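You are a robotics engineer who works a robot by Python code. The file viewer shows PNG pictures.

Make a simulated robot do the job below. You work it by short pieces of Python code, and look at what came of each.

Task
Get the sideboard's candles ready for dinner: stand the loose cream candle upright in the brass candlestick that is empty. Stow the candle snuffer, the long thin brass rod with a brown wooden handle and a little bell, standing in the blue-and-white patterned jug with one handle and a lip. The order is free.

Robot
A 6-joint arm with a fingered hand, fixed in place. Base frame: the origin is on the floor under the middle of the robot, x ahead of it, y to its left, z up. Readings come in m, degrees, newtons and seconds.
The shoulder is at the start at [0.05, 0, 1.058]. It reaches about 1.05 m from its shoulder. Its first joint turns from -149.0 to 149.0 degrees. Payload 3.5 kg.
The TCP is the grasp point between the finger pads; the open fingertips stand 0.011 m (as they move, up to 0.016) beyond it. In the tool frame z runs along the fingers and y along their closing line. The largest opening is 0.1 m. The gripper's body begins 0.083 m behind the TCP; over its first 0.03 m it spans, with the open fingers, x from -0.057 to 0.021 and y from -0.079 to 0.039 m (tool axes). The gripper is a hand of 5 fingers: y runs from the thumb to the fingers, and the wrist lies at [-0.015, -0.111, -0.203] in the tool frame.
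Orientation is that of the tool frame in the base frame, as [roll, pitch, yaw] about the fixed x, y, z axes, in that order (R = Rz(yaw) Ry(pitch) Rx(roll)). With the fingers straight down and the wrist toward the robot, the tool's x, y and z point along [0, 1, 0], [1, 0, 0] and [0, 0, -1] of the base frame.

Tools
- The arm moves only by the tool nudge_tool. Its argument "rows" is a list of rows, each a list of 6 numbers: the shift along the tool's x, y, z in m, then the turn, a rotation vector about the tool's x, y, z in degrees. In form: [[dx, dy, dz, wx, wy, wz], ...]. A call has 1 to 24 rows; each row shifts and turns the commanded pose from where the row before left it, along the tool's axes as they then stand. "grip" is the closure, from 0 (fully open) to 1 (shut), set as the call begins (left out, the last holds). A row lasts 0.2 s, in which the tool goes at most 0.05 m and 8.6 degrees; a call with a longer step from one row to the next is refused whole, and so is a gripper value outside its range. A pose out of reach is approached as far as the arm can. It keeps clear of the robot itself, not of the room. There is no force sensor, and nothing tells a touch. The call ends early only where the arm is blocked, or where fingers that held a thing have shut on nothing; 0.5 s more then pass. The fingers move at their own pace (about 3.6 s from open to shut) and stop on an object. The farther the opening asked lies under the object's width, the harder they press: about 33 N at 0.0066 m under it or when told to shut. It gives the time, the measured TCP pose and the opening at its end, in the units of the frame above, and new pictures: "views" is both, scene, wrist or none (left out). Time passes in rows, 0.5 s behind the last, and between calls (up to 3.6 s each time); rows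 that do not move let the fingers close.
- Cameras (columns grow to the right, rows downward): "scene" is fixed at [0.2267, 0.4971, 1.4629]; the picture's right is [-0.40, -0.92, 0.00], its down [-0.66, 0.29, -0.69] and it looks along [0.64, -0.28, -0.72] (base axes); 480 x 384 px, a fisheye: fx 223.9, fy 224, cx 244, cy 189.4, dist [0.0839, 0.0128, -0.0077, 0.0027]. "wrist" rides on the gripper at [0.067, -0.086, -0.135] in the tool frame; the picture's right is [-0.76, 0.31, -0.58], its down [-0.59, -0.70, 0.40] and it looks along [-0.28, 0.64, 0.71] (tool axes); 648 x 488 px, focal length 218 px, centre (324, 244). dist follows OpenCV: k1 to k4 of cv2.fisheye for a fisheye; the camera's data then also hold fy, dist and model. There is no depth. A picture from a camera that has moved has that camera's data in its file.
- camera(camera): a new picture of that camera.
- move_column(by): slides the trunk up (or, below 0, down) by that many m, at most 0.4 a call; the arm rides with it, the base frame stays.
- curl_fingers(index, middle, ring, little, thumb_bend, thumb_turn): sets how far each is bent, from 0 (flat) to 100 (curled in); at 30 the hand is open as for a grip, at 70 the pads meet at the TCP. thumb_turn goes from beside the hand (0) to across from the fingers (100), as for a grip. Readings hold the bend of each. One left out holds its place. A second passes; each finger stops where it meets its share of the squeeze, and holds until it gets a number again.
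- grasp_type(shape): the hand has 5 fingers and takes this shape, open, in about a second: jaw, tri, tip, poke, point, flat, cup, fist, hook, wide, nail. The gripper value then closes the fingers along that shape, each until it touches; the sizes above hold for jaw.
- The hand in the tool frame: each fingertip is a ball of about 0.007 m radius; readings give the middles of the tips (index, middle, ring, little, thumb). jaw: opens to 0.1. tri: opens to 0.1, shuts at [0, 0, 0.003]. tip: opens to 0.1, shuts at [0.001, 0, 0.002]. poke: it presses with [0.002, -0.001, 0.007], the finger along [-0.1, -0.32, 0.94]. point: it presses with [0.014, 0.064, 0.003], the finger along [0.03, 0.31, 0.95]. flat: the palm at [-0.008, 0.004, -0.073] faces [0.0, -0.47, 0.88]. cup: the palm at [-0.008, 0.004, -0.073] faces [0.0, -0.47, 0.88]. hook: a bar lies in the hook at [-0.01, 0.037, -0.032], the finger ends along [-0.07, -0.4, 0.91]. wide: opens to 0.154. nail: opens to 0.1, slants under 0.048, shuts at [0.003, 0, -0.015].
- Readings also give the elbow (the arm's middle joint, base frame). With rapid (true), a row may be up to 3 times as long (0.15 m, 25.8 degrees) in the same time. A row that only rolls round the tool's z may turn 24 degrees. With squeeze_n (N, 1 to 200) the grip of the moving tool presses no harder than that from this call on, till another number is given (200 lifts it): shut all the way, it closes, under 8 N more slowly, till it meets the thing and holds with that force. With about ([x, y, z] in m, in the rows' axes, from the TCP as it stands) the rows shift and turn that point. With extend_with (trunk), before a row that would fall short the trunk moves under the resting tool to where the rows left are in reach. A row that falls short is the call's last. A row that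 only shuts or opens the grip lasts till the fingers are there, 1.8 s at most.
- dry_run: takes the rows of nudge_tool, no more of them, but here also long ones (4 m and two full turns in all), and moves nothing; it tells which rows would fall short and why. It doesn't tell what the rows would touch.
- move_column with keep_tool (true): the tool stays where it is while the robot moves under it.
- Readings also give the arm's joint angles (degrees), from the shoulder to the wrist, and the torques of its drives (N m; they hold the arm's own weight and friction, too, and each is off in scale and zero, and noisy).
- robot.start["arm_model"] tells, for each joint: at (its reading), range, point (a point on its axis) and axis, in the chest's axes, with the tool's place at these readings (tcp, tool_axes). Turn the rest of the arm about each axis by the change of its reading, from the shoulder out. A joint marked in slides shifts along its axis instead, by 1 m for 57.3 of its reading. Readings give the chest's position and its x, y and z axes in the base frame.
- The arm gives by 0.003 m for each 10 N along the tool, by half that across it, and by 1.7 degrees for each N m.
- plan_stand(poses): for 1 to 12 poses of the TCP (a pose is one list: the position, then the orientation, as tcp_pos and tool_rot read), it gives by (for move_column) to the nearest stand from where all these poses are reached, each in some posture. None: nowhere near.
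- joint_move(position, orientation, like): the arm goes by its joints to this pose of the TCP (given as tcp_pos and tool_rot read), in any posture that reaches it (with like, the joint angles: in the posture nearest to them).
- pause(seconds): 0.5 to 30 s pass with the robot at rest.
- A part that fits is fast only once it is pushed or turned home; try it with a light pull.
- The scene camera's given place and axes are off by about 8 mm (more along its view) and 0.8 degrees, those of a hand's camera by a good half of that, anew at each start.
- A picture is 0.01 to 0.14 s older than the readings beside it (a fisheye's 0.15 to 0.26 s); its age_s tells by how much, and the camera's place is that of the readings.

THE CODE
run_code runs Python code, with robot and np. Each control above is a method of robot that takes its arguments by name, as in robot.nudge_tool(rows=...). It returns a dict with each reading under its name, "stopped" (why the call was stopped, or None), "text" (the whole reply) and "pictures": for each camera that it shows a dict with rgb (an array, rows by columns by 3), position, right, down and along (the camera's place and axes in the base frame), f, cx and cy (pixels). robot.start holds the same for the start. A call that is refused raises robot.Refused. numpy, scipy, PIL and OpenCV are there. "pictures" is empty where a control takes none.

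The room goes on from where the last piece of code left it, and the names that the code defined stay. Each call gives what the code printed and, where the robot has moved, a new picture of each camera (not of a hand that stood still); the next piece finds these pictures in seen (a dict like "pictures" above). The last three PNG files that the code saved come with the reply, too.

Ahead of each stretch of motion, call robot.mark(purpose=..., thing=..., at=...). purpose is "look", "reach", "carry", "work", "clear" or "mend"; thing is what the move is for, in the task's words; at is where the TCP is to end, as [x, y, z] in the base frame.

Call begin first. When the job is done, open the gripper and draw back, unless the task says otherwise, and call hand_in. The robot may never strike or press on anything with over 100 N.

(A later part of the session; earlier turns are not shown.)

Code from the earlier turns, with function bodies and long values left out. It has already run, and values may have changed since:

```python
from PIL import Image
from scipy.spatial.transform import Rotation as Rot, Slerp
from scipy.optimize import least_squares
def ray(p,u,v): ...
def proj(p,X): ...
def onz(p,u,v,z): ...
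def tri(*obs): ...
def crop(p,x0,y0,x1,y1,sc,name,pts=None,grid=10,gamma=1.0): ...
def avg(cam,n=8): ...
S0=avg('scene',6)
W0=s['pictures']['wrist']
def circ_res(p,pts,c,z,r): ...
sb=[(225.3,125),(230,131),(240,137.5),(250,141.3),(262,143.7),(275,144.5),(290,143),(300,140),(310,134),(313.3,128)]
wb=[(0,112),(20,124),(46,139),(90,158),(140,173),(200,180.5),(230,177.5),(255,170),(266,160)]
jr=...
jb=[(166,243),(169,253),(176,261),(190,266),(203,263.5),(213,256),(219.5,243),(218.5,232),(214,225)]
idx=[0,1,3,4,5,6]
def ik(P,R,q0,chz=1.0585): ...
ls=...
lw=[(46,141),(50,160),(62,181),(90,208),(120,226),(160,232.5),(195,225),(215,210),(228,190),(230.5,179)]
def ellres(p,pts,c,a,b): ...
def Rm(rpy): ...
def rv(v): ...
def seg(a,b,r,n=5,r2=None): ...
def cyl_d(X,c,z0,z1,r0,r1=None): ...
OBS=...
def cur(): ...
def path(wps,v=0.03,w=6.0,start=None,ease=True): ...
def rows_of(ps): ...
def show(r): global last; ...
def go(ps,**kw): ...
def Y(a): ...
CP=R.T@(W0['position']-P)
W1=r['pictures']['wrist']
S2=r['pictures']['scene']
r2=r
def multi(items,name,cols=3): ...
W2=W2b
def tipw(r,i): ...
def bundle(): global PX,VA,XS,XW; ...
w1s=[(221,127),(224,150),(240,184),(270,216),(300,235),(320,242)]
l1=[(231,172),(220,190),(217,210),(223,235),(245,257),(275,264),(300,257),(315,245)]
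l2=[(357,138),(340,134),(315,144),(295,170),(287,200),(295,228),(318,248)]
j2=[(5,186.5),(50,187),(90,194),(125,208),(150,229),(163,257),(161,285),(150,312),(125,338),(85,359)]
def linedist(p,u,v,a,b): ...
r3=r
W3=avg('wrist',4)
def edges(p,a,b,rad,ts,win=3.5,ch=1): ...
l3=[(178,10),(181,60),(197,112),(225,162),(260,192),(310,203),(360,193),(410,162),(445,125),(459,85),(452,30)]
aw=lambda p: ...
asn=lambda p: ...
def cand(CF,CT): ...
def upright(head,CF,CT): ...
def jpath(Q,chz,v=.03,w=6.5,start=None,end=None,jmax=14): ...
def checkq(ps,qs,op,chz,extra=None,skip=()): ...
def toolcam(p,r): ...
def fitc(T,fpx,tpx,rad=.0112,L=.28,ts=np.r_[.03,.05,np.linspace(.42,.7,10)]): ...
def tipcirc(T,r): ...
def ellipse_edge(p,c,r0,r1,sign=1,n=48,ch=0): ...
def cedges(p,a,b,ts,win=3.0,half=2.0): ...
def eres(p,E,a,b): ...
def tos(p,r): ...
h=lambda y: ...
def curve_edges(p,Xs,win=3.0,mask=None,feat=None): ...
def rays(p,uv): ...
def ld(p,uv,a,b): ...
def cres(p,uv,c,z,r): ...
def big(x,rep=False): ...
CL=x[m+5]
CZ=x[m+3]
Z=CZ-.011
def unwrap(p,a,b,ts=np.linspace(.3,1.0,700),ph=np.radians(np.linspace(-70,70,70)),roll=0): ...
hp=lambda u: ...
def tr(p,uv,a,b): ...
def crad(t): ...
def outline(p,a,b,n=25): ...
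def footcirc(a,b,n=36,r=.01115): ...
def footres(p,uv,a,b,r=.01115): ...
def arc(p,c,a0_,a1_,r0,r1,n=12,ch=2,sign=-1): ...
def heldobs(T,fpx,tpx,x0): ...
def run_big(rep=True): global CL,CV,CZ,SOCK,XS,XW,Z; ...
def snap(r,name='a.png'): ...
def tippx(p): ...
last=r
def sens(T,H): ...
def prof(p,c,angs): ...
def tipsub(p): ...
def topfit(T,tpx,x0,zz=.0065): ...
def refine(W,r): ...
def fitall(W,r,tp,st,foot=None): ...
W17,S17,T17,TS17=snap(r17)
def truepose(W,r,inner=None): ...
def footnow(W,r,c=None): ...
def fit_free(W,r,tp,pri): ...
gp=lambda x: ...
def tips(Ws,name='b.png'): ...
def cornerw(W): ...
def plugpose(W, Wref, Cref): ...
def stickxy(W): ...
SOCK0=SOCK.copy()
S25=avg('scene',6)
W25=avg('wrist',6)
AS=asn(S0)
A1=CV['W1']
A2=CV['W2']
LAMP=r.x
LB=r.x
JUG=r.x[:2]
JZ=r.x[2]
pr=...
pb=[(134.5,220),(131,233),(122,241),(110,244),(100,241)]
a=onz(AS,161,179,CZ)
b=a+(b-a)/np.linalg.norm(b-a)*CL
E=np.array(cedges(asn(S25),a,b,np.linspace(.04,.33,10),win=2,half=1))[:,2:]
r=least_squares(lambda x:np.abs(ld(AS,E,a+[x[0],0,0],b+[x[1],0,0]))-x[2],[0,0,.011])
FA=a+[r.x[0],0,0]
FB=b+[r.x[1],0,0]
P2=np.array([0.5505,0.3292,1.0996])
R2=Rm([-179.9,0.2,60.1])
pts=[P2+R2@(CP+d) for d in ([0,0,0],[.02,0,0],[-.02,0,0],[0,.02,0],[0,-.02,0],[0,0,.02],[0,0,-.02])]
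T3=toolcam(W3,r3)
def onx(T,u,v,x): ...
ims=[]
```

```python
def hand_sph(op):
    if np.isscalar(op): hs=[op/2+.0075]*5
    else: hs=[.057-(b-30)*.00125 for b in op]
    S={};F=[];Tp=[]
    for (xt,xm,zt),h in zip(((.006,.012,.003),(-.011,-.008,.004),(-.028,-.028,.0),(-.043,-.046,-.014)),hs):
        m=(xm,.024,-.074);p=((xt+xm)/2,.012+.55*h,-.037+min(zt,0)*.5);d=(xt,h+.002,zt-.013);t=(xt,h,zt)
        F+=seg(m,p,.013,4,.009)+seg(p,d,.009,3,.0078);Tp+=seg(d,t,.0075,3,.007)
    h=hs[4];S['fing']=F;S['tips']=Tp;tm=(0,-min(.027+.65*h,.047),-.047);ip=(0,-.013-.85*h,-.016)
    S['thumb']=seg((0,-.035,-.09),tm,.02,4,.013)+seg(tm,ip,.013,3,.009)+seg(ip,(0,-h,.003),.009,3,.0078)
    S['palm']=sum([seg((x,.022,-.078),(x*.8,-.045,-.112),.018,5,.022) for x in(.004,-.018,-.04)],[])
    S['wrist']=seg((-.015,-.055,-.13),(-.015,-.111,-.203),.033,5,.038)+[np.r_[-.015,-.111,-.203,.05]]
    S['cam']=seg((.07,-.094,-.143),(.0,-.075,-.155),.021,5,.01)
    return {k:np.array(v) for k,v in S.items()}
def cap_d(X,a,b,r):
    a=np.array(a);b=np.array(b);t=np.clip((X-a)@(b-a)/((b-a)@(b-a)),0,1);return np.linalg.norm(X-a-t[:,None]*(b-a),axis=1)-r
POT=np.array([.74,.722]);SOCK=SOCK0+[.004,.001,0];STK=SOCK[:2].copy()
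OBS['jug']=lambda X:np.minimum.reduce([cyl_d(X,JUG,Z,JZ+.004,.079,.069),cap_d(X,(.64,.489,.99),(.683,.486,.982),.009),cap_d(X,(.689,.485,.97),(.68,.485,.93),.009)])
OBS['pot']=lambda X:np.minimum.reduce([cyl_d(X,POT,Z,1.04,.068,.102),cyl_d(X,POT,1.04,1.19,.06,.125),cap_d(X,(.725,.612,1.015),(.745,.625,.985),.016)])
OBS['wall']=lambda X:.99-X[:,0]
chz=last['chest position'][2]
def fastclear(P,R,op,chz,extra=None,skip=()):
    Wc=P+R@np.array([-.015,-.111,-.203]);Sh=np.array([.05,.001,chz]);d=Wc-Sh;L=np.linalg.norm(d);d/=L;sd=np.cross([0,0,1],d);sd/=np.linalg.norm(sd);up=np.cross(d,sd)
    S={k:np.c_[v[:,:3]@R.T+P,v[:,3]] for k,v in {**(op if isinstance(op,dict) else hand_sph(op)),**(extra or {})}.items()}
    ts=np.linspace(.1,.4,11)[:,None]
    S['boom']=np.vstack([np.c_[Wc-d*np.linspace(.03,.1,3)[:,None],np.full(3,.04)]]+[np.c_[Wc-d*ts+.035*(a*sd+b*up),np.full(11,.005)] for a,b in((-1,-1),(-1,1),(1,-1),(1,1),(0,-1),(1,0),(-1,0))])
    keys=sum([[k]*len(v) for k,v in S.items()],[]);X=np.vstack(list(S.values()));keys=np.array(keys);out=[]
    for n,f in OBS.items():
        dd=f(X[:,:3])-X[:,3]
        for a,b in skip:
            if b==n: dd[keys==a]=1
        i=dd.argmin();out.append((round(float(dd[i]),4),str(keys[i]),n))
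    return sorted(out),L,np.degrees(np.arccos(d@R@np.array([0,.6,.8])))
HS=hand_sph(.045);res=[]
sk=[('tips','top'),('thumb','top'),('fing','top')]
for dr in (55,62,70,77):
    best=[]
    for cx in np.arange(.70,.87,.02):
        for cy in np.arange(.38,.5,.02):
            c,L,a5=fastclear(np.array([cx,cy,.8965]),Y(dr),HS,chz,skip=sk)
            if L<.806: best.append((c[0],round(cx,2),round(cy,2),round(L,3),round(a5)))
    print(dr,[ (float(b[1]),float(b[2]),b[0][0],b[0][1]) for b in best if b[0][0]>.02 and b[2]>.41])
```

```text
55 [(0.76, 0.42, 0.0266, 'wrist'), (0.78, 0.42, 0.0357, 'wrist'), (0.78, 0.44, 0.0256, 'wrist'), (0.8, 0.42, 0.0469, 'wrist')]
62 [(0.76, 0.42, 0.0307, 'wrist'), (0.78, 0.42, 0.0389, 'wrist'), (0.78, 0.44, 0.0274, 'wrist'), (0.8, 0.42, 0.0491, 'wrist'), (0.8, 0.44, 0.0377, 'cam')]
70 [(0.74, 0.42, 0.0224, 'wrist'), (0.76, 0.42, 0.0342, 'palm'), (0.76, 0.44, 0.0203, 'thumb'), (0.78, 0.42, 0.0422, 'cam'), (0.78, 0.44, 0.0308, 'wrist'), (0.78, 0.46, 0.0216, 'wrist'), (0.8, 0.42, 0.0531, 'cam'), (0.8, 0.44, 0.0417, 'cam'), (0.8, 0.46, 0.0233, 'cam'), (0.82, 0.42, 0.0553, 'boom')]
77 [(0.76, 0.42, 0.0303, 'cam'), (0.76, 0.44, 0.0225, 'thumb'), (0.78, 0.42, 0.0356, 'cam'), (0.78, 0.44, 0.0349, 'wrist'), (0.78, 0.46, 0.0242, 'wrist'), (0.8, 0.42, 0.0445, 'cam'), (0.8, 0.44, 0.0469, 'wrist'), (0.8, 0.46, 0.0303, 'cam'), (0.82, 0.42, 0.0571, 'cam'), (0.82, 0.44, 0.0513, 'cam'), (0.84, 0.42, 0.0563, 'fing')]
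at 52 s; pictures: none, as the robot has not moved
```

```python
from scipy.optimize import minimize
BEND=(56,30,30,30,70);HSC=hand_sph(BEND)
TI=np.array([.006,.0245,.003]);TM=np.array([-.0113,.057,.004]);PC=(TI+TM)/2;VV=(TM-TI)/np.linalg.norm(TM-TI)
def ori(h,roll,pit): return rv([0,0,h])@rv([0,-roll,0])@rv([pit,0,0])@Y(90)
def dragpts(end,n=9,mid=None):
    ax=(FB-FA)/np.linalg.norm(FB-FA);c0=(FA+ax*.022)[:2];end=np.array(end);mid=(c0+end)/2 if mid is None else np.array(mid)
    tail=c0+ax[:2]*.19;out=[]
    for i,u in enumerate(np.linspace(0,1,(n-1)*10+1)):
        c=(1-u)**2*c0+2*u*(1-u)*mid+u*u*end;d=tail-c;d/=np.linalg.norm(d);tail=c+d*.19
        if i%10==0: out.append((c,np.degrees(np.arctan2(d[1],d[0]))))
    return out
def dpose(c,x):
    R=ori(*x);P=np.r_[c,0]-R@PC;tz=(HSC['tips'][:,:3]@R.T)[:,2]-HSC['tips'][:,3];P[2]=Z+.001-tz.min();return P,R
def cost(x,c,dr,xp,rep=False):
    P,R=dpose(c,x);cl,L,a5=fastclear(P,R,HSC,chz,skip=[('tips','top'),('thumb','top'),('fing','top')]);v=R@VV
    dev=np.degrees(np.arctan2(v[1],v[0]))-(dr-90);el=np.degrees(np.arcsin(v[2]));th=((HSC['thumb'][:,:3]@R.T+P)[:,2]-HSC['thumb'][:,3]).min()-Z
    if rep: print(c.round(3),round(dr),x.round(0),'L',round(L,3),'dev',round(dev),'el',round(el),'thumb',round(th,3),cl[:3])
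    return sum(max(0,.035-k[0])**2 for k in cl)*4e4+max(0,L-.804)**2*1e6+(dev/6)**2+(el/10)**2+(0 if xp is None else (((x-xp)/12)**2).sum())
for end,mid in(((.765,.355),(.86,.44)),((.70,.335),(.87,.40))):
    xp=None;x=np.array([36,20,8.]);DP=[]
    for c,dr in dragpts(end,mid=mid):
        x=minimize(cost,x,args=(c,dr,xp),method='Nelder-Mead',options=dict(xatol=.2,fatol=.01,initial_simplex=x+np.r_[np.zeros((1,3)),4*np.eye(3)])).x;cost(x,c,dr,xp,True);xp=x;DP.append((c,dr,x))
    cc=c+.113*np.array([np.cos(np.radians(dr)),np.sin(np.radians(dr))]);print('regrasp',cc,fastclear(np.r_[cc,.8965],Y(dr),HS,chz,skip=sk))
```

```text
[0.897 0.557] 100 [33. 21. -3.] L 0.805 dev -6 el 18 thumb -0.011 [(0.0165, 'cam', 'jug'), (0.0223, 'tips', 'stick'), (0.0564, 'cam', 'pot')]
[0.887 0.528] 96 [ 31.  12. -14.] L 0.804 dev -4 el 15 thumb -0.005 [(0.0129, 'tips', 'stick'), (0.0229, 'boom', 'jug'), (0.0454, 'cam', 'pot')]
[0.875 0.5  ] 91 [ 24.   7. -20.] L 0.804 dev -5 el 14 thumb -0.002 [(0.0147, 'tips', 'stick'), (0.0284, 'cam', 'jug'), (0.0393, 'cam', 'pot')]
[0.861 0.474] 87 [ 18.   0. -16.] L 0.804 dev -7 el 6 thumb 0.002 [(0.0292, 'tips', 'stick'), (0.0323, 'cam', 'jug'), (0.0421, 'cam', 'pot')]
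[0.846 0.448] 83 [ 20.  -8. -10.] L 0.797 dev -1 el -4 thumb 0.008 [(0.0341, 'cam', 'jug'), (0.047, 'fing', 'stick'), (0.0635, 'boom', 'shade')]
[0.828 0.423] 79 [18. -8. -8.] L 0.77 dev 1 el -5 thumb 0.009 [(0.0345, 'cam', 'jug'), (0.0497, 'boom', 'shade'), (0.0731, 'palm', 'top')]
[0.809 0.399] 75 [14. -9. -7.] L 0.745 dev 1 el -6 thumb 0.009 [(0.0346, 'cam', 'jug'), (0.0359, 'wrist', 'shade'), (0.0732, 'palm', 'lamp')]
[0.788 0.377] 71 [  9. -12.  -8.] L 0.733 dev 0 el -8 thumb 0.013 [(0.0343, 'cam', 'jug'), (0.0346, 'wrist', 'shade'), (0.0574, 'palm', 'lamp')]
[0.765 0.355] 67 [  5. -15. -10.] L 0.721 dev -1 el -10 thumb 0.016 [(0.0339, 'cam', 'jug'), (0.0345, 'wrist', 'shade'), (0.0368, 'fing', 'lamp')]
regrasp [0.8089 0.4591] ([(0.0254, 'cam', 'pot'), (0.0423, 'wrist', 'jug'), (0.0708, 'fing', 'stick'), (0.0729, 'palm', 'top'), (0.1164, 'boom', 'shade'), (0.1233, 'fing', 'lamp'), (0.1413, 'palm', 'wall'), (0.3213, 'cam', 'pot2'), (0.468, 'cam', 'red')], np.float64(0.814171977177881), np.float64(69.94252767122748))
[0.897 0.557] 100 [33. 21. -3.] L 0.805 dev -6 el 18 thumb -0.011 [(0.0165, 'cam', 'jug'), (0.0223, 'tips', 'stick'), (0.0564, 'cam', 'pot')]
[0.888 0.519] 96 [32. 12.  9.] L 0.8 dev -1 el 5 thumb -0.007 [(0.0013, 'tips', 'stick'), (0.0247, 'cam', 'jug'), (0.0253, 'boom', 'shade')]
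[0.875 0.484] 91 [16. 12. 22.] L 0.759 dev -10 el 0 thumb -0.006 [(0.0123, 'tips', 'stick'), (0.0333, 'boom', 'shade'), (0.0334, 'cam', 'jug')]
[0.857 0.452] 86 [18. 13. 14.] L 0.73 dev -5 el 3 thumb -0.008 [(0.0338, 'cam', 'jug'), (0.0339, 'wrist', 'lamp'), (0.0342, 'boom', 'shade')]
[0.834 0.423] 80 [12. 11. 16.] L 0.698 dev -4 el 1 thumb -0.007 [(0.0313, 'cam', 'jug'), (0.0328, 'wrist', 'shade'), (0.0329, 'wrist', 'lamp')]
[0.807 0.397] 74 [ 5.  9. 19.] L 0.663 dev -5 el -2 thumb -0.004 [(0.0295, 'palm', 'lamp'), (0.0305, 'cam', 'jug'), (0.0324, 'wrist', 'shade')]
[0.776 0.373] 68 [-1. -4.  4.] L 0.686 dev -7 el -7 thumb 0.007 [(0.0313, 'cam', 'jug'), (0.0318, 'wrist', 'shade'), (0.0349, 'fing', 'lamp')]
[0.74  0.353] 61 [ -1. -16.  -9.] L 0.708 dev 0 el -12 thumb 0.017 [(0.0318, 'fing', 'lamp'), (0.0329, 'cam', 'jug'), (0.0447, 'wrist', 'shade')]
[0.7   0.335] 53 [ -5. -24. -15.] L 0.708 dev 3 el -16 thumb 0.024 [(0.0264, 'fing', 'lamp'), (0.0313, 'cam', 'jug'), (0.056, 'wrist', 'shade')]
regrasp [0.7674 0.4257] ([(0.0252, 'wrist', 'jug'), (0.0415, 'cam', 'pot'), (0.0729, 'palm', 'top'), (0.0845, 'fing', 'lamp'), (0.1256, 'fing', 'stick'), (0.1266, 'boom', 'shade'), (0.1832, 'fing', 'wall'), (0.3451, 'cam', 'pot2'), (0.4891, 'cam', 'red')], np.float64(0.7839298114205216), np.float64(78.20942068204036))
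at 52 s; pictures: none, as the robot has not moved
```

```python
HSC=hand_sph((56,30,70,70,70));HSC['tips']=HSC['tips'][:6]
HSC['fing']=np.vstack([HSC['fing'][:14]]+[seg((x,.024,-.074),(x,0,-.036),.012,4,.009)+seg((x,0,-.036),(x,-.02,-.045),.009,3) for x in(-.028,-.046)])
HSC['thumb']=np.array(seg((0,-.035,-.09),(0,-.03,-.045),.02,4,.013)+seg((0,-.03,-.045),(0,-.012,-.02),.013,3,.009))
def cost2(z,pts,rep=False):
    n=len(pts);tot=0
    for i,(c,dr) in enumerate(pts):
        u=i/(n-1);x=(1-u)**2*z[:3]+2*u*(1-u)*z[3:6]+u*u*z[6:];tot+=cost(x,c,dr,None,rep)*(2 if i==0 else 1)
    return tot+(((z[:3]-z[3:6])/20)**2).sum()+(((z[3:6]-z[6:])/20)**2).sum()
pts=dragpts((.745,.348),mid=(.855,.43))
z=minimize(cost2,np.array([34,21,2,18,2,0,0,-10,-3.]),args=(pts,),method='Powell',options=dict(xtol=.05,ftol=.01,maxfev=700)).x;cost2(z,pts,True);ZD=z
c,dr=pts[-1];cc=c+.113*np.array([np.cos(np.radians(dr)),np.sin(np.radians(dr))]);print('regrasp',cc,fastclear(np.r_[cc,.8965],Y(dr),HS,chz,skip=sk))
P0,R0=dpose(pts[0][0],z[:3]);P,R=cur();print(P0)
Rmid=Slerp([0,1],Rot.from_matrix([R,R0]))(.4).as_matrix()
ps=path([((.905,.505,1.06),Rmid),(P0+[-.003,0,.04],R0)],w=7)
q=np.array(last['joint angles'])
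for P_,R_ in ps:
    q=ik(P_,R_,q,chz);print(P_.round(3),q[idx].round(1),fastclear(P_,R_,0.0,chz)[0][:3])
print(robot.dry_run(rows=rows_of(ps))['text'])
```

```text
[0.897 0.557] 100 [31. 21.  0.] L 0.805 dev -8 el 17 thumb 0.007 [(0.0184, 'cam', 'jug'), (0.0376, 'fing', 'stick'), (0.0539, 'cam', 'pot')]
[0.886 0.526] 95 [27. 11. -4.] L 0.803 dev -6 el 10 thumb 0.015 [(0.0228, 'tips', 'stick'), (0.0238, 'cam', 'jug'), (0.0505, 'cam', 'pot')]
[0.872 0.496] 91 [24.  2. -7.] L 0.804 dev -5 el 4 thumb 0.021 [(0.02, 'tips', 'stick'), (0.0303, 'cam', 'jug'), (0.0543, 'cam', 'pot')]
[0.856 0.468] 86 [ 20.  -4. -10.] L 0.804 dev -4 el -1 thumb 0.026 [(0.0327, 'fing', 'stick'), (0.0343, 'cam', 'jug'), (0.0631, 'cam', 'pot')]
[0.838 0.441] 82 [ 17. -10. -11.] L 0.798 dev -3 el -5 thumb 0.032 [(0.0374, 'cam', 'jug'), (0.0563, 'fing', 'stick'), (0.0682, 'boom', 'shade')]
[0.818 0.416] 77 [ 13. -13. -12.] L 0.785 dev -2 el -8 thumb 0.036 [(0.0396, 'cam', 'jug'), (0.062, 'boom', 'shade'), (0.0732, 'palm', 'top')]
[0.796 0.392] 73 [ 10. -15. -12.] L 0.765 dev -1 el -10 thumb 0.038 [(0.0401, 'cam', 'jug'), (0.0555, 'boom', 'shade'), (0.0662, 'fing', 'lamp')]
[0.771 0.369] 68 [  7. -16. -10.] L 0.736 dev 0 el -11 thumb 0.039 [(0.0351, 'cam', 'jug'), (0.0426, 'wrist', 'shade'), (0.0466, 'fing', 'lamp')]
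[0.745 0.348] 63 [  4. -15.  -8.] L 0.699 dev 2 el -11 thumb 0.038 [(0.0275, 'fing', 'lamp'), (0.0317, 'cam', 'jug'), (0.0339, 'wrist', 'shade')]
regrasp [0.7956 0.449 ] ([(0.0287, 'cam', 'pot'), (0.0346, 'wrist', 'jug'), (0.0729, 'palm', 'top'), (0.0873, 'fing', 'stick'), (0.11, 'fing', 'lamp'), (0.1196, 'boom', 'shade'), (0.1545, 'fing', 'wall'), (0.3284, 'cam', 'pot2'), (0.4739, 'cam', 'red')], np.float64(0.8034082455885369), np.float64(72.16424091240238))
[0.862  0.5391 0.8856]
[0.955 0.473 1.096] [-30.1  86.6  18.   86.7  19.7  -4.2] [(0.0203, 'tips', 'wall'), (0.0332, 'boom', 'shade'), (0.0366, 'tips', 'stick')]
[0.95  0.476 1.095] [-30.   86.8  17.8  88.1  18.2  -8.5] [(0.0252, 'tips', 'wall'), (0.0332, 'boom', 'shade'), (0.0361, 'tips', 'stick')]
[0.94  0.482 1.09 ] [-30.   87.   17.4  92.3  15.5 -18.6] [(0.0334, 'boom', 'shade'), (0.0348, 'tips', 'wall'), (0.0349, 'tips', 'stick')]
[0.93  0.488 1.085] [-29.9  87.2  17.   99.1  13.1 -31.3] [(0.0335, 'tips', 'stick'), (0.0338, 'boom', 'shade'), (0.0439, 'tips', 'wall')]
[0.921 0.494 1.078] [-29.9  87.4  16.8 109.7  11.2 -47.8] [(0.0322, 'tips', 'stick'), (0.0328, 'boom', 'shade'), (0.0525, 'tips', 'wall')]
[0.913 0.499 1.07 ] [-29.9  87.6  16.6 124.4  10.2 -68.2] [(0.031, 'tips', 'stick'), (0.0323, 'boom', 'shade'), (0.0603, 'tips', 'wall')]
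[0.906 0.505 1.061] [-30.   87.7  16.5 141.   10.2 -90.7] [(0.0287, 'tips', 'stick'), (0.0324, 'boom', 'shade'), (0.067, 'tips', 'wall')]
[0.899 0.509 1.051] [ -30.1   87.9   16.5  155.5   11.2 -110.9] [(0.0277, 'tips', 'stick'), (0.0332, 'boom', 'shade'), (0.0726, 'tips', 'wall')]
[0.892 0.514 1.039] [ -30.2   87.9   16.5  165.7   13.  -126.9] [(0.0287, 'tips', 'stick'), (0.0352, 'boom', 'shade'), (0.078, 'tips', 'wall')]
[0.886 0.518 1.026] [ -30.5   87.9   16.6  172.1   15.1 -139. ] [(0.0324, 'tips', 'stick'), (0.0385, 'boom', 'shade'), (0.083, 'tips', 'wall')]
[0.88  0.523 1.011] [ -30.8   87.7   16.8  175.8   17.4 -148.5] [(0.0358, 'tips', 'stick'), (0.0431, 'boom', 'shade'), (0.0817, 'boom', 'jug')]
[0.875 0.527 0.994] [ -31.2   87.3   17.   177.6   19.8 -156.1] [(0.0392, 'tips', 'stick'), (0.0491, 'boom', 'shade'), (0.0753, 'boom', 'jug')]
[0.869 0.531 0.976] [ -31.7   86.9   17.3  178.2   22.1 -162.5] [(0.0418, 'fing', 'stick'), (0.0542, 'boom', 'shade'), (0.0671, 'boom', 'jug')]
[0.865 0.534 0.957] [ -32.3   86.3   17.6  177.8   24.3 -167.9] [(0.043, 'fing', 'stick'), (0.0561, 'cam', 'jug'), (0.0596, 'boom', 'shade')]
[0.861 0.538 0.936] [ -32.9   85.7   18.   176.8   26.5 -172.8] [(0.0394, 'thumb', 'top'), (0.041, 'cam', 'jug'), (0.045, 'fing', 'stick')]
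[0.859 0.539 0.926] [ -33.2   85.3   18.3  176.1   27.5 -175. ] [(0.0288, 'thumb', 'top'), (0.0344, 'cam', 'jug'), (0.047, 'fing', 'stick')]
would fall short: row 10, 13 (row 10: joint 4 at its end (1 is at the shoulder); short by 0.015 m and 7.0 degrees; another posture of the arm reaches the last pose; with extend_with the robot looks for a place from which the rows are in reach)
fingertips at the last pose, as now bent (base frame): [[0.859, 0.547, 0.927], [0.868, 0.532, 0.924], [0.876, 0.518, 0.928], [0.881, 0.503, 0.939], [0.854, 0.537, 0.923]]
at 52 s; pictures: scene, wrist
```

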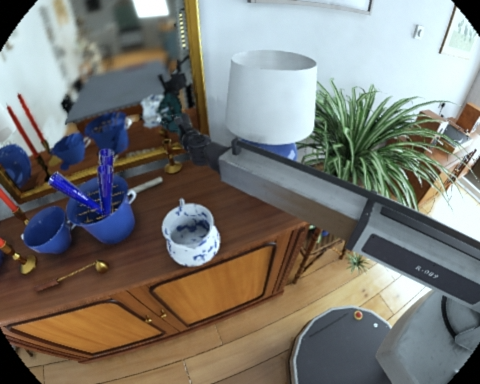

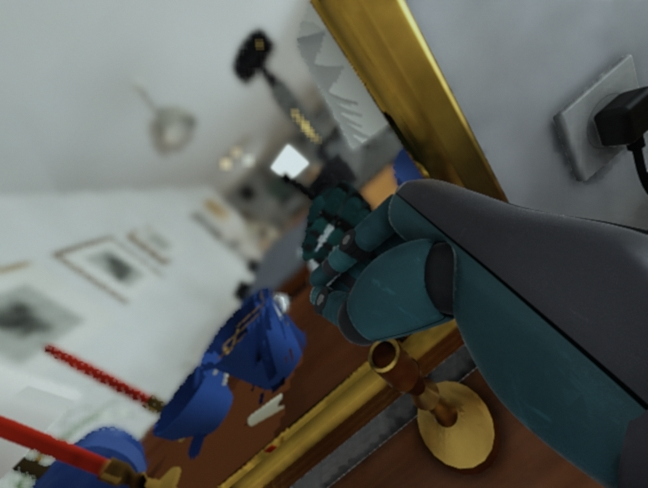

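```python
P,R=cur();qa=ik(P,R,last['joint angles'],chz);qf=ik(P0+[-.003,-.003,.06],R0,[-33,86,0,18,-4,-27,5],chz);print(qa,qf)
qm=qa*.58+qf*.42;qm[3]=16.8;qm[1]+=1
ps,qs=jpath([qa,qm,qf],chz,v=.03,w=7.5,jmax=12)
mn=1
for (P_,R_),q in zip(ps,qs):
    c=fastclear(P_,R_,0.0,chz)[0];mn=min(mn,c[0][0]);print(P_.round(3),q[idx].round(1),c[:2])
d=robot.dry_run(rows=rows_of(ps));print(d['text'])
if d['text'].startswith('every') and mn>.018:
    robot.mark(purpose="mend",thing="loose cream candle",at=P0.round(3).tolist())
    go(ps)
    r=robot.curl_fingers(index=62,middle=22,ring=100,little=100,thumb_bend=100,thumb_turn=100);show(r);print(r['fingertips']);r26=r
    W26=avg('wrist',4);S26=avg('scene',3)
    crop(W26,100,60,480,380,3.5,'a.png',grid=20,gamma=.7,pts=np.r_[outline(aw(W26),FA,FB),tipcirc(toolcam(W26,r),r)])
```

```text
[-30.0695  86.6378   0.      17.978   86.7492  19.6547  -4.1613] [-33.0007  86.7106   0.      18.0804  -3.3847 -28.9338   4.4467]
[0.955 0.473 1.096] [-30.1  86.6  18.   86.7  19.7  -4.2] [(0.0203, 'tips', 'wall'), (0.0332, 'boom', 'shade')]
[0.951 0.478 1.099] [-30.1  86.7  17.9  84.7  18.5  -4. ] [(0.0239, 'tips', 'wall'), (0.0343, 'boom', 'shade')]
[0.941 0.489 1.105] [-30.3  86.9  17.6  79.8  15.9  -3.5] [(0.0326, 'tips', 'wall'), (0.0367, 'boom', 'shade')]
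[0.928 0.505 1.109] [-30.5  87.2  17.3  72.9  12.2  -2.8] [(0.0403, 'boom', 'shade'), (0.0456, 'tips', 'wall')]
[0.914 0.52  1.108] [-30.7  87.4  17.1  65.9   8.4  -2.2] [(0.0428, 'boom', 'shade'), (0.057, 'tips', 'stick')]
[0.901 0.534 1.103] [-31.   87.6  16.9  59.    4.7  -1.5] [(0.045, 'boom', 'shade'), (0.0603, 'tips', 'stick')]
[0.89  0.546 1.093] [-31.2  87.7  16.8  52.    0.9  -0.8] [(0.0475, 'boom', 'shade'), (0.0622, 'tips', 'stick')]
[0.88  0.556 1.08 ] [-31.4  87.7  16.8  45.   -2.8  -0.2] [(0.0502, 'boom', 'shade'), (0.0628, 'tips', 'stick')]
[0.872 0.563 1.063] [-31.7  87.6  16.8  38.1  -6.6   0.5] [(0.0531, 'boom', 'shade'), (0.0632, 'tips', 'stick')]
[0.865 0.567 1.045] [-31.9  87.6  16.9  31.1 -10.3   1.2] [(0.056, 'boom', 'shade'), (0.0635, 'tips', 'stick')]
[0.859 0.567 1.025] [-32.1  87.5  17.   24.2 -14.1   1.8] [(0.0588, 'boom', 'shade'), (0.0623, 'fing', 'stick')]
[0.856 0.564 1.004] [-32.3  87.4  17.2  17.2 -17.8   2.5] [(0.0596, 'fing', 'stick'), (0.0616, 'boom', 'shade')]
[0.855 0.558 0.984] [-32.6  87.2  17.4  10.3 -21.5   3.1] [(0.0562, 'fing', 'stick'), (0.0644, 'boom', 'shade')]
[0.856 0.548 0.964] [-32.8  87.   17.7   3.5 -25.2   3.8] [(0.052, 'fing', 'stick'), (0.0603, 'cam', 'jug')]
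[0.858 0.54  0.951] [-32.9  86.8  18.   -1.3 -27.8   4.3] [(0.0487, 'fing', 'stick'), (0.0519, 'cam', 'jug')]
[0.859 0.536 0.946] [-33.   86.7  18.1  -3.4 -28.9   4.4] [(0.047, 'fing', 'stick'), (0.048, 'cam', 'jug')]
every row is in reach
fingertips at the last pose, as now bent (base frame): [[0.859, 0.544, 0.947], [0.868, 0.529, 0.944], [0.876, 0.515, 0.948], [0.881, 0.5, 0.959], [0.854, 0.534, 0.942]]
{'stopped': None, 't': 55.4, 'tcp_pos': [0.8582, 0.536, 0.9438], 'tool_rot': [159.4, -0.6, 120.8], 'opening': 0.0, 'bend': [71.0, 71.0, 71.0, 72.0, 71.0, 100.0], 'joint angles': [-32.9, 86.8, 0.0, 18.0, -3.0, -29.2, 4.3], 'joint torques': [-0.34, 24.4, -0.28, -1.75, -0.07, 1.15, -0.14], 'chest position': [0.0001, 0.0016, 1.1409]}
{'stopped': None, 't': 56.7, 'tcp_pos': [0.8583, 0.5361, 0.9441], 'tool_rot': [159.4, -0.7, 120.8], 'opening': 0.0024, 'bend': [54.0, 50.0, 82.0, 77.0, 82.0, 100.0], 'joint angles': [-32.9, 86.9, 0.0, 18.0, -3.0, -29.2, 4.4], 'joint torques': [-0.75, 23.85, -0.14, -1.77, -0.03, 1.19, -0.14], 'chest position': [0.0001, 0.0016, 1.1409]}
[[0.0072, 0.0245, 0.0047], [-0.0109, 0.0283, 0.0099], [-0.0239, -0.0179, -0.0125], [-0.0376, -0.0031, -0.016], [0.0041, 0.0135, -0.0093]]
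at 57 s; pictures: scene, wrist, a.png
```

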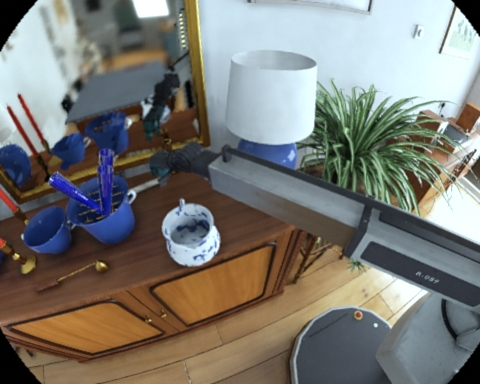

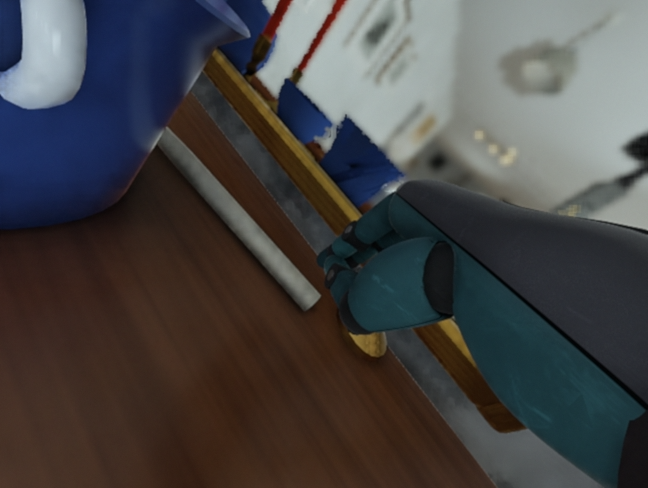

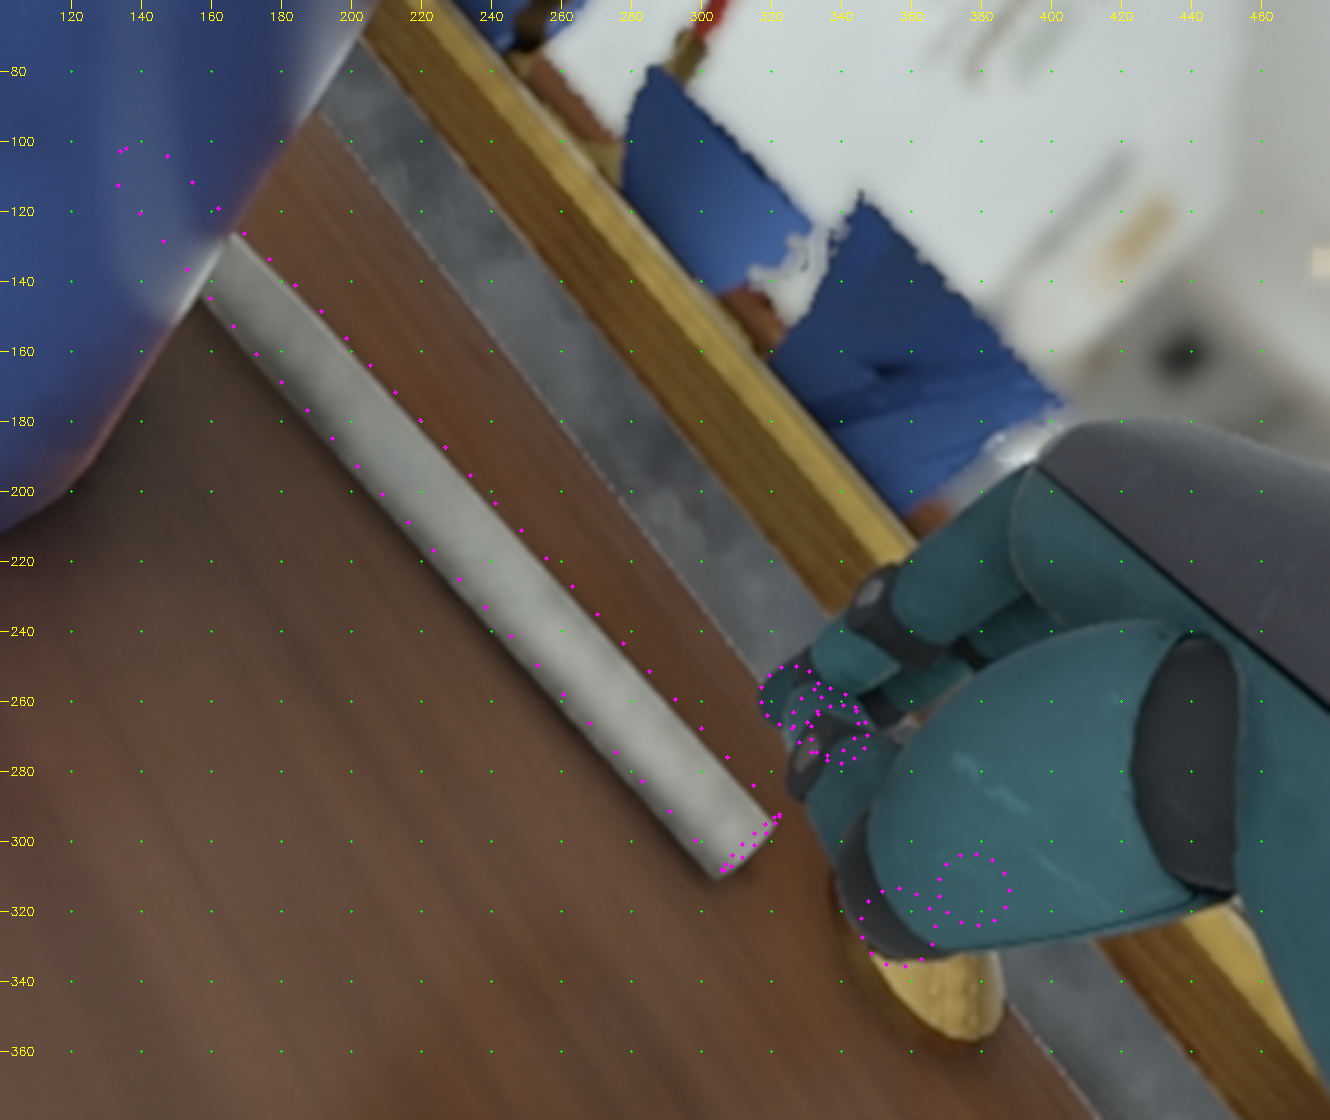

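```python
r=robot.curl_fingers(index=24,middle=28,ring=100,little=100,thumb_bend=78);show(r);print(r['fingertips'])
r=robot.pause(seconds=1.0);show(r);print(r['fingertips']);r27=r
W27=avg('wrist',4);S27=avg('scene',3)
E=np.array(cedges(aw(W27),FA,FB,np.linspace(.03,.7,15),win=4))[:,2:];ES=np.array(cedges(asn(S25),FA,FB,np.linspace(.04,.33,10),win=2,half=1))[:,2:]
f=lambda x:np.r_[(np.abs(ld(aw(W27),E,FA+[x[0],0,x[2]],FB+[x[1],0,x[2]]))-.0111)/.0005,(np.abs(ld(AS,ES,FA+[x[0],0,x[2]],FB+[x[1],0,x[2]]))-.0108)/.003,x[2]/.001]
x=least_squares(f,[0,0,0]).x;print(x,onz(aw(W27),313,303.5,CZ+x[2]))
crop(W27,100,60,480,380,3.5,'a.png',grid=20,gamma=.7,pts=np.r_[outline(aw(W27),FA,FB),tipcirc(toolcam(W27,r),r)])
```

```text
{'stopped': None, 't': 58.0, 'tcp_pos': [0.8583, 0.5362, 0.9441], 'tool_rot': [159.4, -0.7, 120.8], 'opening': 0.0261, 'bend': [38.0, 33.0, 87.0, 79.0, 77.0, 100.0], 'joint angles': [-32.9, 86.9, 0.0, 18.0, -3.0, -29.2, 4.4], 'joint torques': [-0.23, 23.17, -0.31, -1.72, -0.03, 1.2, -0.16], 'chest position': [0.0001, 0.0016, 1.1409]}
[[0.0067, 0.046, 0.0036], [-0.0108, 0.052, 0.0056], [-0.0243, -0.0219, -0.0233], [-0.0361, -0.0073, -0.0189], [0.0037, 0.0061, -0.0054]]
{'stopped': None, 't': 59.0, 'tcp_pos': [0.8583, 0.5362, 0.9441], 'tool_rot': [159.4, -0.7, 120.8], 'opening': 0.0414, 'bend': [24.0, 28.0, 92.0, 83.0, 82.0, 100.0], 'joint angles': [-32.9, 86.9, 0.0, 18.0, -3.0, -29.2, 4.4], 'joint torques': [0.27, 24.01, -0.2, -1.53, 0.0, 1.15, -0.15], 'chest position': [0.0001, 0.0016, 1.1409]}
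[[0.0077, 0.0642, -0.0024], [-0.011, 0.0607, 0.0027], [-0.0234, -0.0236, -0.0328], [-0.0335, -0.0115, -0.024], [0.0039, 0.007, -0.0059]]
[-0.0046 -0.0021 -0.0002] [0.8965 0.5334 0.8944]
at 59 s; pictures: scene, wrist, a.png
```

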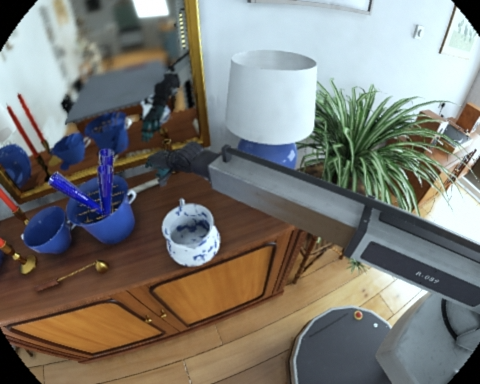

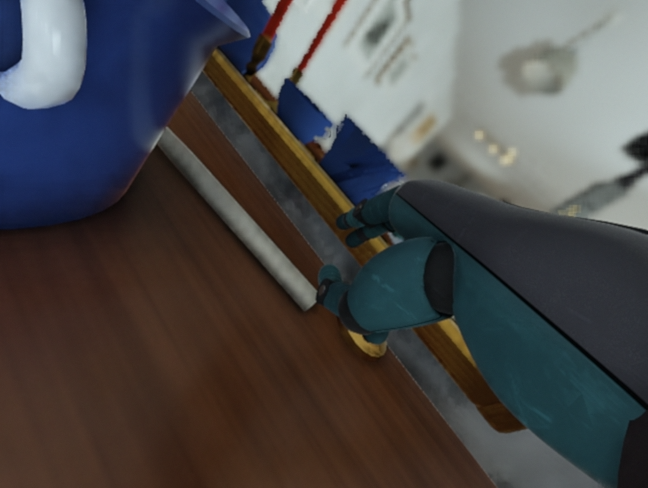

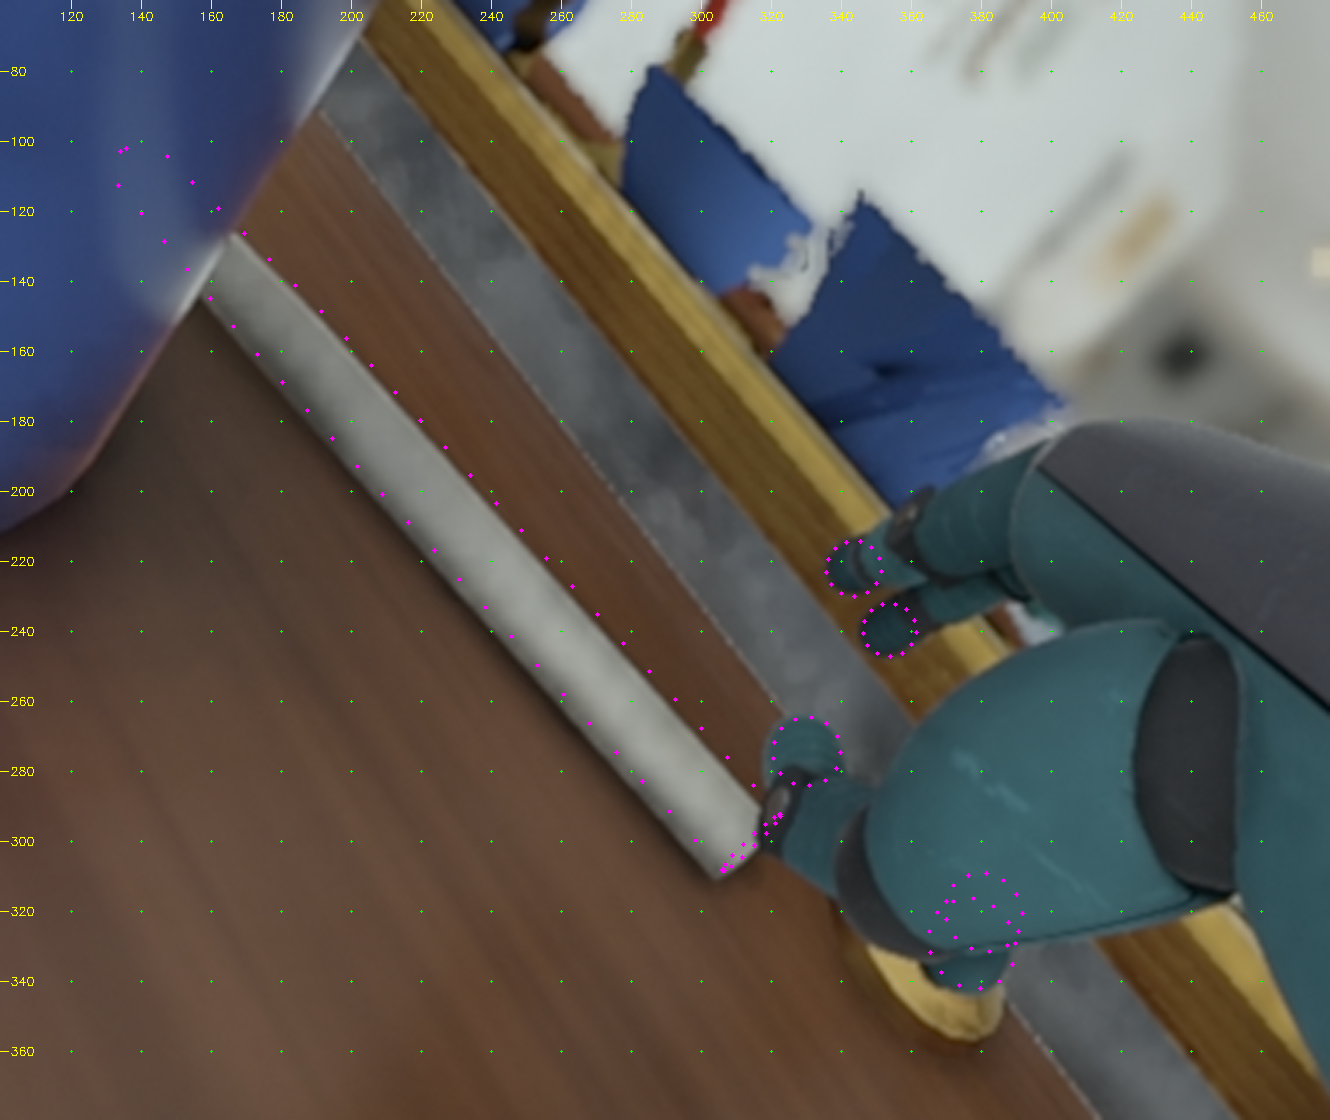

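```python
FA=np.array([.8965,.5334,CZ]);FB=FB+[-.002,-.002,0]
def curl_sph(bi,bm):
    H=hand_sph((bi,bm,70,70,70));H['tips']=H['tips'][:6];H['tips'][3:,2]+=.004*(bm>35)
    H['fing']=np.vstack([H['fing'][:14],seg((-.028,.024,-.074),(-.026,.002,-.03),.012,4,.009)+seg((-.026,.002,-.03),(-.025,-.016,-.023),.009,3,.008)+seg((-.046,.02,-.074),(-.04,.012,-.032),.012,4,.008)+seg((-.036,0,-.021),(-.0335,-.0115,-.024),.007,2)])
    H['thumb']=np.array(seg((0,-.035,-.09),(0,-.028,-.045),.02,4,.013)+seg((0,-.028,-.045),(.003,-.011,-.016),.013,3,.009)+seg((.003,-.011,-.016),(.004,.007,-.006),.009,3,.0078));return H
HSC=curl_sph(38,44);HSO=curl_sph(24,27)
PC=np.array([-.0035,.023,.001]);VV=np.array([-.015,.032,.014]);VV/=np.linalg.norm(VV)
def dpose(c,x,h=0):
    R=ori(*x);P=np.r_[c,CZ+h]-R@PC;return P,R
def cost(x,c,dr,h,rep=False):
    P,R=dpose(c,x,h);cl,L,a5=fastclear(P,R,HSC,chz,skip=sk);v=R@VV
    dev=np.degrees(np.arctan2(v[1],v[0]))-(dr-90);el=np.degrees(np.arcsin(v[2]));low={k:round(float(((HSC[k][:,:3]@R.T+P)[:,2]-HSC[k][:,3]).min()-Z),4) for k in('thumb','tips','fing')}
    if rep: print(c.round(3),round(dr),x.round(0),'L',round(L,3),'dev',round(dev),'el',round(el),low,cl[:3])
    return sum(max(0,.035-k[0])**2 for k in cl)*4e4+max(0,L-.805)**2*1e6+((dev+5)/6)**2+(el/(8 if h==0 else 40))**2+sum(max(0,.003-v)**2 for v in low.values())*1e6
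hof=lambda u:.03*min(1,u*3)
def xof(z,u): return (1-u)**2*z[:3]+2*u*(1-u)*z[3:6]+u*u*z[6:]
def cost2(z,pts,rep=False):
    n=len(pts);return sum(cost(xof(z,i/(n-1)),c,dr,hof(i/(n-1)),rep)*(2 if i==0 else 1) for i,(c,dr) in enumerate(pts))+(((z[:3]-z[3:6])/20)**2).sum()+(((z[3:6]-z[6:])/20)**2).sum()
END=np.array([.745,.348]);MID=np.array([.855,.43]);pts=dragpts(END,mid=MID)
z=minimize(cost2,np.array([31,27,0,18,8,0,2,-2,0.]),args=(pts,),method='Powell',options=dict(xtol=.05,ftol=.01,maxfev=700)).x;cost2(z,pts,True);ZD=z
P0,R0=dpose(pts[0][0],z[:3]);print(P0)
for t in r27['fingertips']:
    X=P0+R0@np.array(t);print(X,cap_d(X[None],FA,FB,.011)-.007,np.cross((FB-FA)/CL,X-FA)[2])
print(fastclear(P0,R0,HSO,chz,skip=sk)[0][:3])
```

```text
[0.893 0.555] 99 [32. 27.  1.] L 0.806 dev 0 el 3 {'thumb': 0.0019, 'tips': 0.0051, 'fing': 0.0062} [(0.0162, 'wrist', 'jug'), (0.0287, 'fing', 'stick'), (0.0582, 'palm', 'top')]
[0.882 0.525] 95 [26. 17. -1.] L 0.801 dev -3 el -6 {'thumb': 0.0165, 'tips': 0.0133, 'fing': 0.0264} [(0.0245, 'tips', 'stick'), (0.0259, 'cam', 'jug'), (0.0511, 'cam', 'pot')]
[0.869 0.495] 91 [21.  8. -2.] L 0.799 dev -5 el -13 {'thumb': 0.0301, 'tips': 0.0222, 'fing': 0.0385} [(0.025, 'tips', 'stick'), (0.0451, 'cam', 'jug'), (0.0576, 'cam', 'pot')]
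[0.854 0.467] 86 [16.  1. -4.] L 0.797 dev -6 el -19 {'thumb': 0.0393, 'tips': 0.0279, 'fing': 0.044} [(0.0402, 'tips', 'stick'), (0.0597, 'cam', 'jug'), (0.0654, 'boom', 'shade')]
[0.837 0.441] 82 [12. -4. -6.] L 0.79 dev -8 el -23 {'thumb': 0.0405, 'tips': 0.0267, 'fing': 0.0415} [(0.0572, 'tips', 'stick'), (0.0622, 'boom', 'shade'), (0.063, 'cam', 'jug')]
[0.817 0.416] 78 [ 9. -7. -7.] L 0.777 dev -8 el -25 {'thumb': 0.0411, 'tips': 0.026, 'fing': 0.0397} [(0.0596, 'boom', 'shade'), (0.0626, 'cam', 'jug'), (0.082, 'fing', 'stick')]
[0.795 0.392] 73 [ 5. -8. -8.] L 0.755 dev -7 el -25 {'thumb': 0.0413, 'tips': 0.0258, 'fing': 0.0388} [(0.0555, 'wrist', 'shade'), (0.0574, 'cam', 'jug'), (0.0777, 'fing', 'lamp')]
[0.771 0.369] 68 [ 3. -8. -9.] L 0.726 dev -5 el -24 {'thumb': 0.0411, 'tips': 0.0261, 'fing': 0.0388} [(0.0456, 'cam', 'jug'), (0.0511, 'wrist', 'shade'), (0.0527, 'fing', 'lamp')]
[0.745 0.348] 64 [  1.  -6. -10.] L 0.69 dev -2 el -22 {'thumb': 0.0403, 'tips': 0.0268, 'fing': 0.0397} [(0.0326, 'fing', 'lamp'), (0.0338, 'cam', 'jug'), (0.0536, 'wrist', 'shade')]
[0.8733 0.5471 0.8851]
[0.917  0.5829 0.9165] [0.0177] -0.02833927713648814
[0.9262 0.5668 0.91  ] [0.02] -0.03487076934458286
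[0.8555 0.5078 0.9032] [0.031] 0.04476611519804113
[0.8734 0.5072 0.9006] [0.0174] 0.027152280357570793
[0.8743 0.5521 0.8936] [0.0009] 0.01900243132406987
[(0.0162, 'wrist', 'jug'), (0.0287, 'fing', 'stick'), (0.0563, 'tips', 'wall')]
at 59 s; pictures: none, as the robot has not moved
```

```python
P,R=cur();Pg=P0+[-.004,.001,.0003]
ps=path([(Pg+[-.004,-.002,.022],R0),(Pg,R0)],v=.016,w=4)
q=np.array(last['joint angles'])
for P_,R_ in ps:
    q=ik(P_,R_,q,chz);print(P_.round(3),q[idx].round(1),fastclear(P_,R_,HSO,chz,skip=sk)[0][:2])
d=robot.dry_run(rows=rows_of(ps));print(d['text'])
if d['text'].startswith('every'):
    r=go(ps,squeeze_n=10,views='both');r28=r;W28=r['pictures']['wrist'];print(r['fingertips'])
    crop(W28,200,150,440,380,5,'a.png',grid=20,gamma=.7,pts=np.r_[outline(aw(W28),FA,FB),tipcirc(toolcam(W28,r),r)])
```

```text
[0.858 0.536 0.944] [-33.   86.6  18.1  -3.  -29.1   4.4] [(0.0474, 'cam', 'jug'), (0.0487, 'palm', 'stick')]
[0.86  0.539 0.937] [-33.   85.8  18.1  -2.7 -26.9   4.1] [(0.0392, 'cam', 'jug'), (0.0484, 'palm', 'stick')]
[0.862 0.543 0.923] [-33.   84.1  18.   -1.7 -22.1   3.1] [(0.0238, 'cam', 'jug'), (0.049, 'palm', 'stick')]
[0.865 0.546 0.908] [-33.   82.5  18.2  -0.6 -18.6   1.9] [(0.0152, 'cam', 'jug'), (0.0454, 'fing', 'stick')]
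[0.868 0.548 0.893] [-32.9  81.5  18.4  -0.5 -17.4   1.8] [(0.0146, 'cam', 'jug'), (0.0374, 'fing', 'stick')]
[0.869 0.548 0.885] [-32.9  81.   18.6  -0.5 -17.    1.9] [(0.0136, 'wrist', 'jug'), (0.0323, 'fing', 'stick')]
every row is in reach
fingertips at the last pose, as now bent (base frame): [[0.913, 0.584, 0.92], [0.922, 0.568, 0.912], [0.852, 0.508, 0.906], [0.87, 0.508, 0.903], [0.871, 0.553, 0.896]]
{'stopped': None, 't': 60.5, 'tcp_pos': [0.8686, 0.5481, 0.8865], 'tool_rot': [152.7, -0.9, 122.5], 'opening': 0.0399, 'bend': [24.0, 28.0, 96.0, 87.0, 80.0, 100.0], 'joint angles': [-32.7, 81.2, 0.0, 18.5, 0.5, -16.9, 0.5], 'joint torques': [0.05, 23.18, -0.32, -4.06, -0.03, 1.27, -0.09], 'chest position': [0.0001, 0.0016, 1.1409]}
[[0.0075, 0.0635, -0.0042], [-0.011, 0.0607, 0.0027], [-0.0227, -0.0242, -0.0427], [-0.0341, -0.0155, -0.0295], [0.0041, 0.0092, -0.0084]]
at 60 s; pictures: scene, wrist, a.png
```

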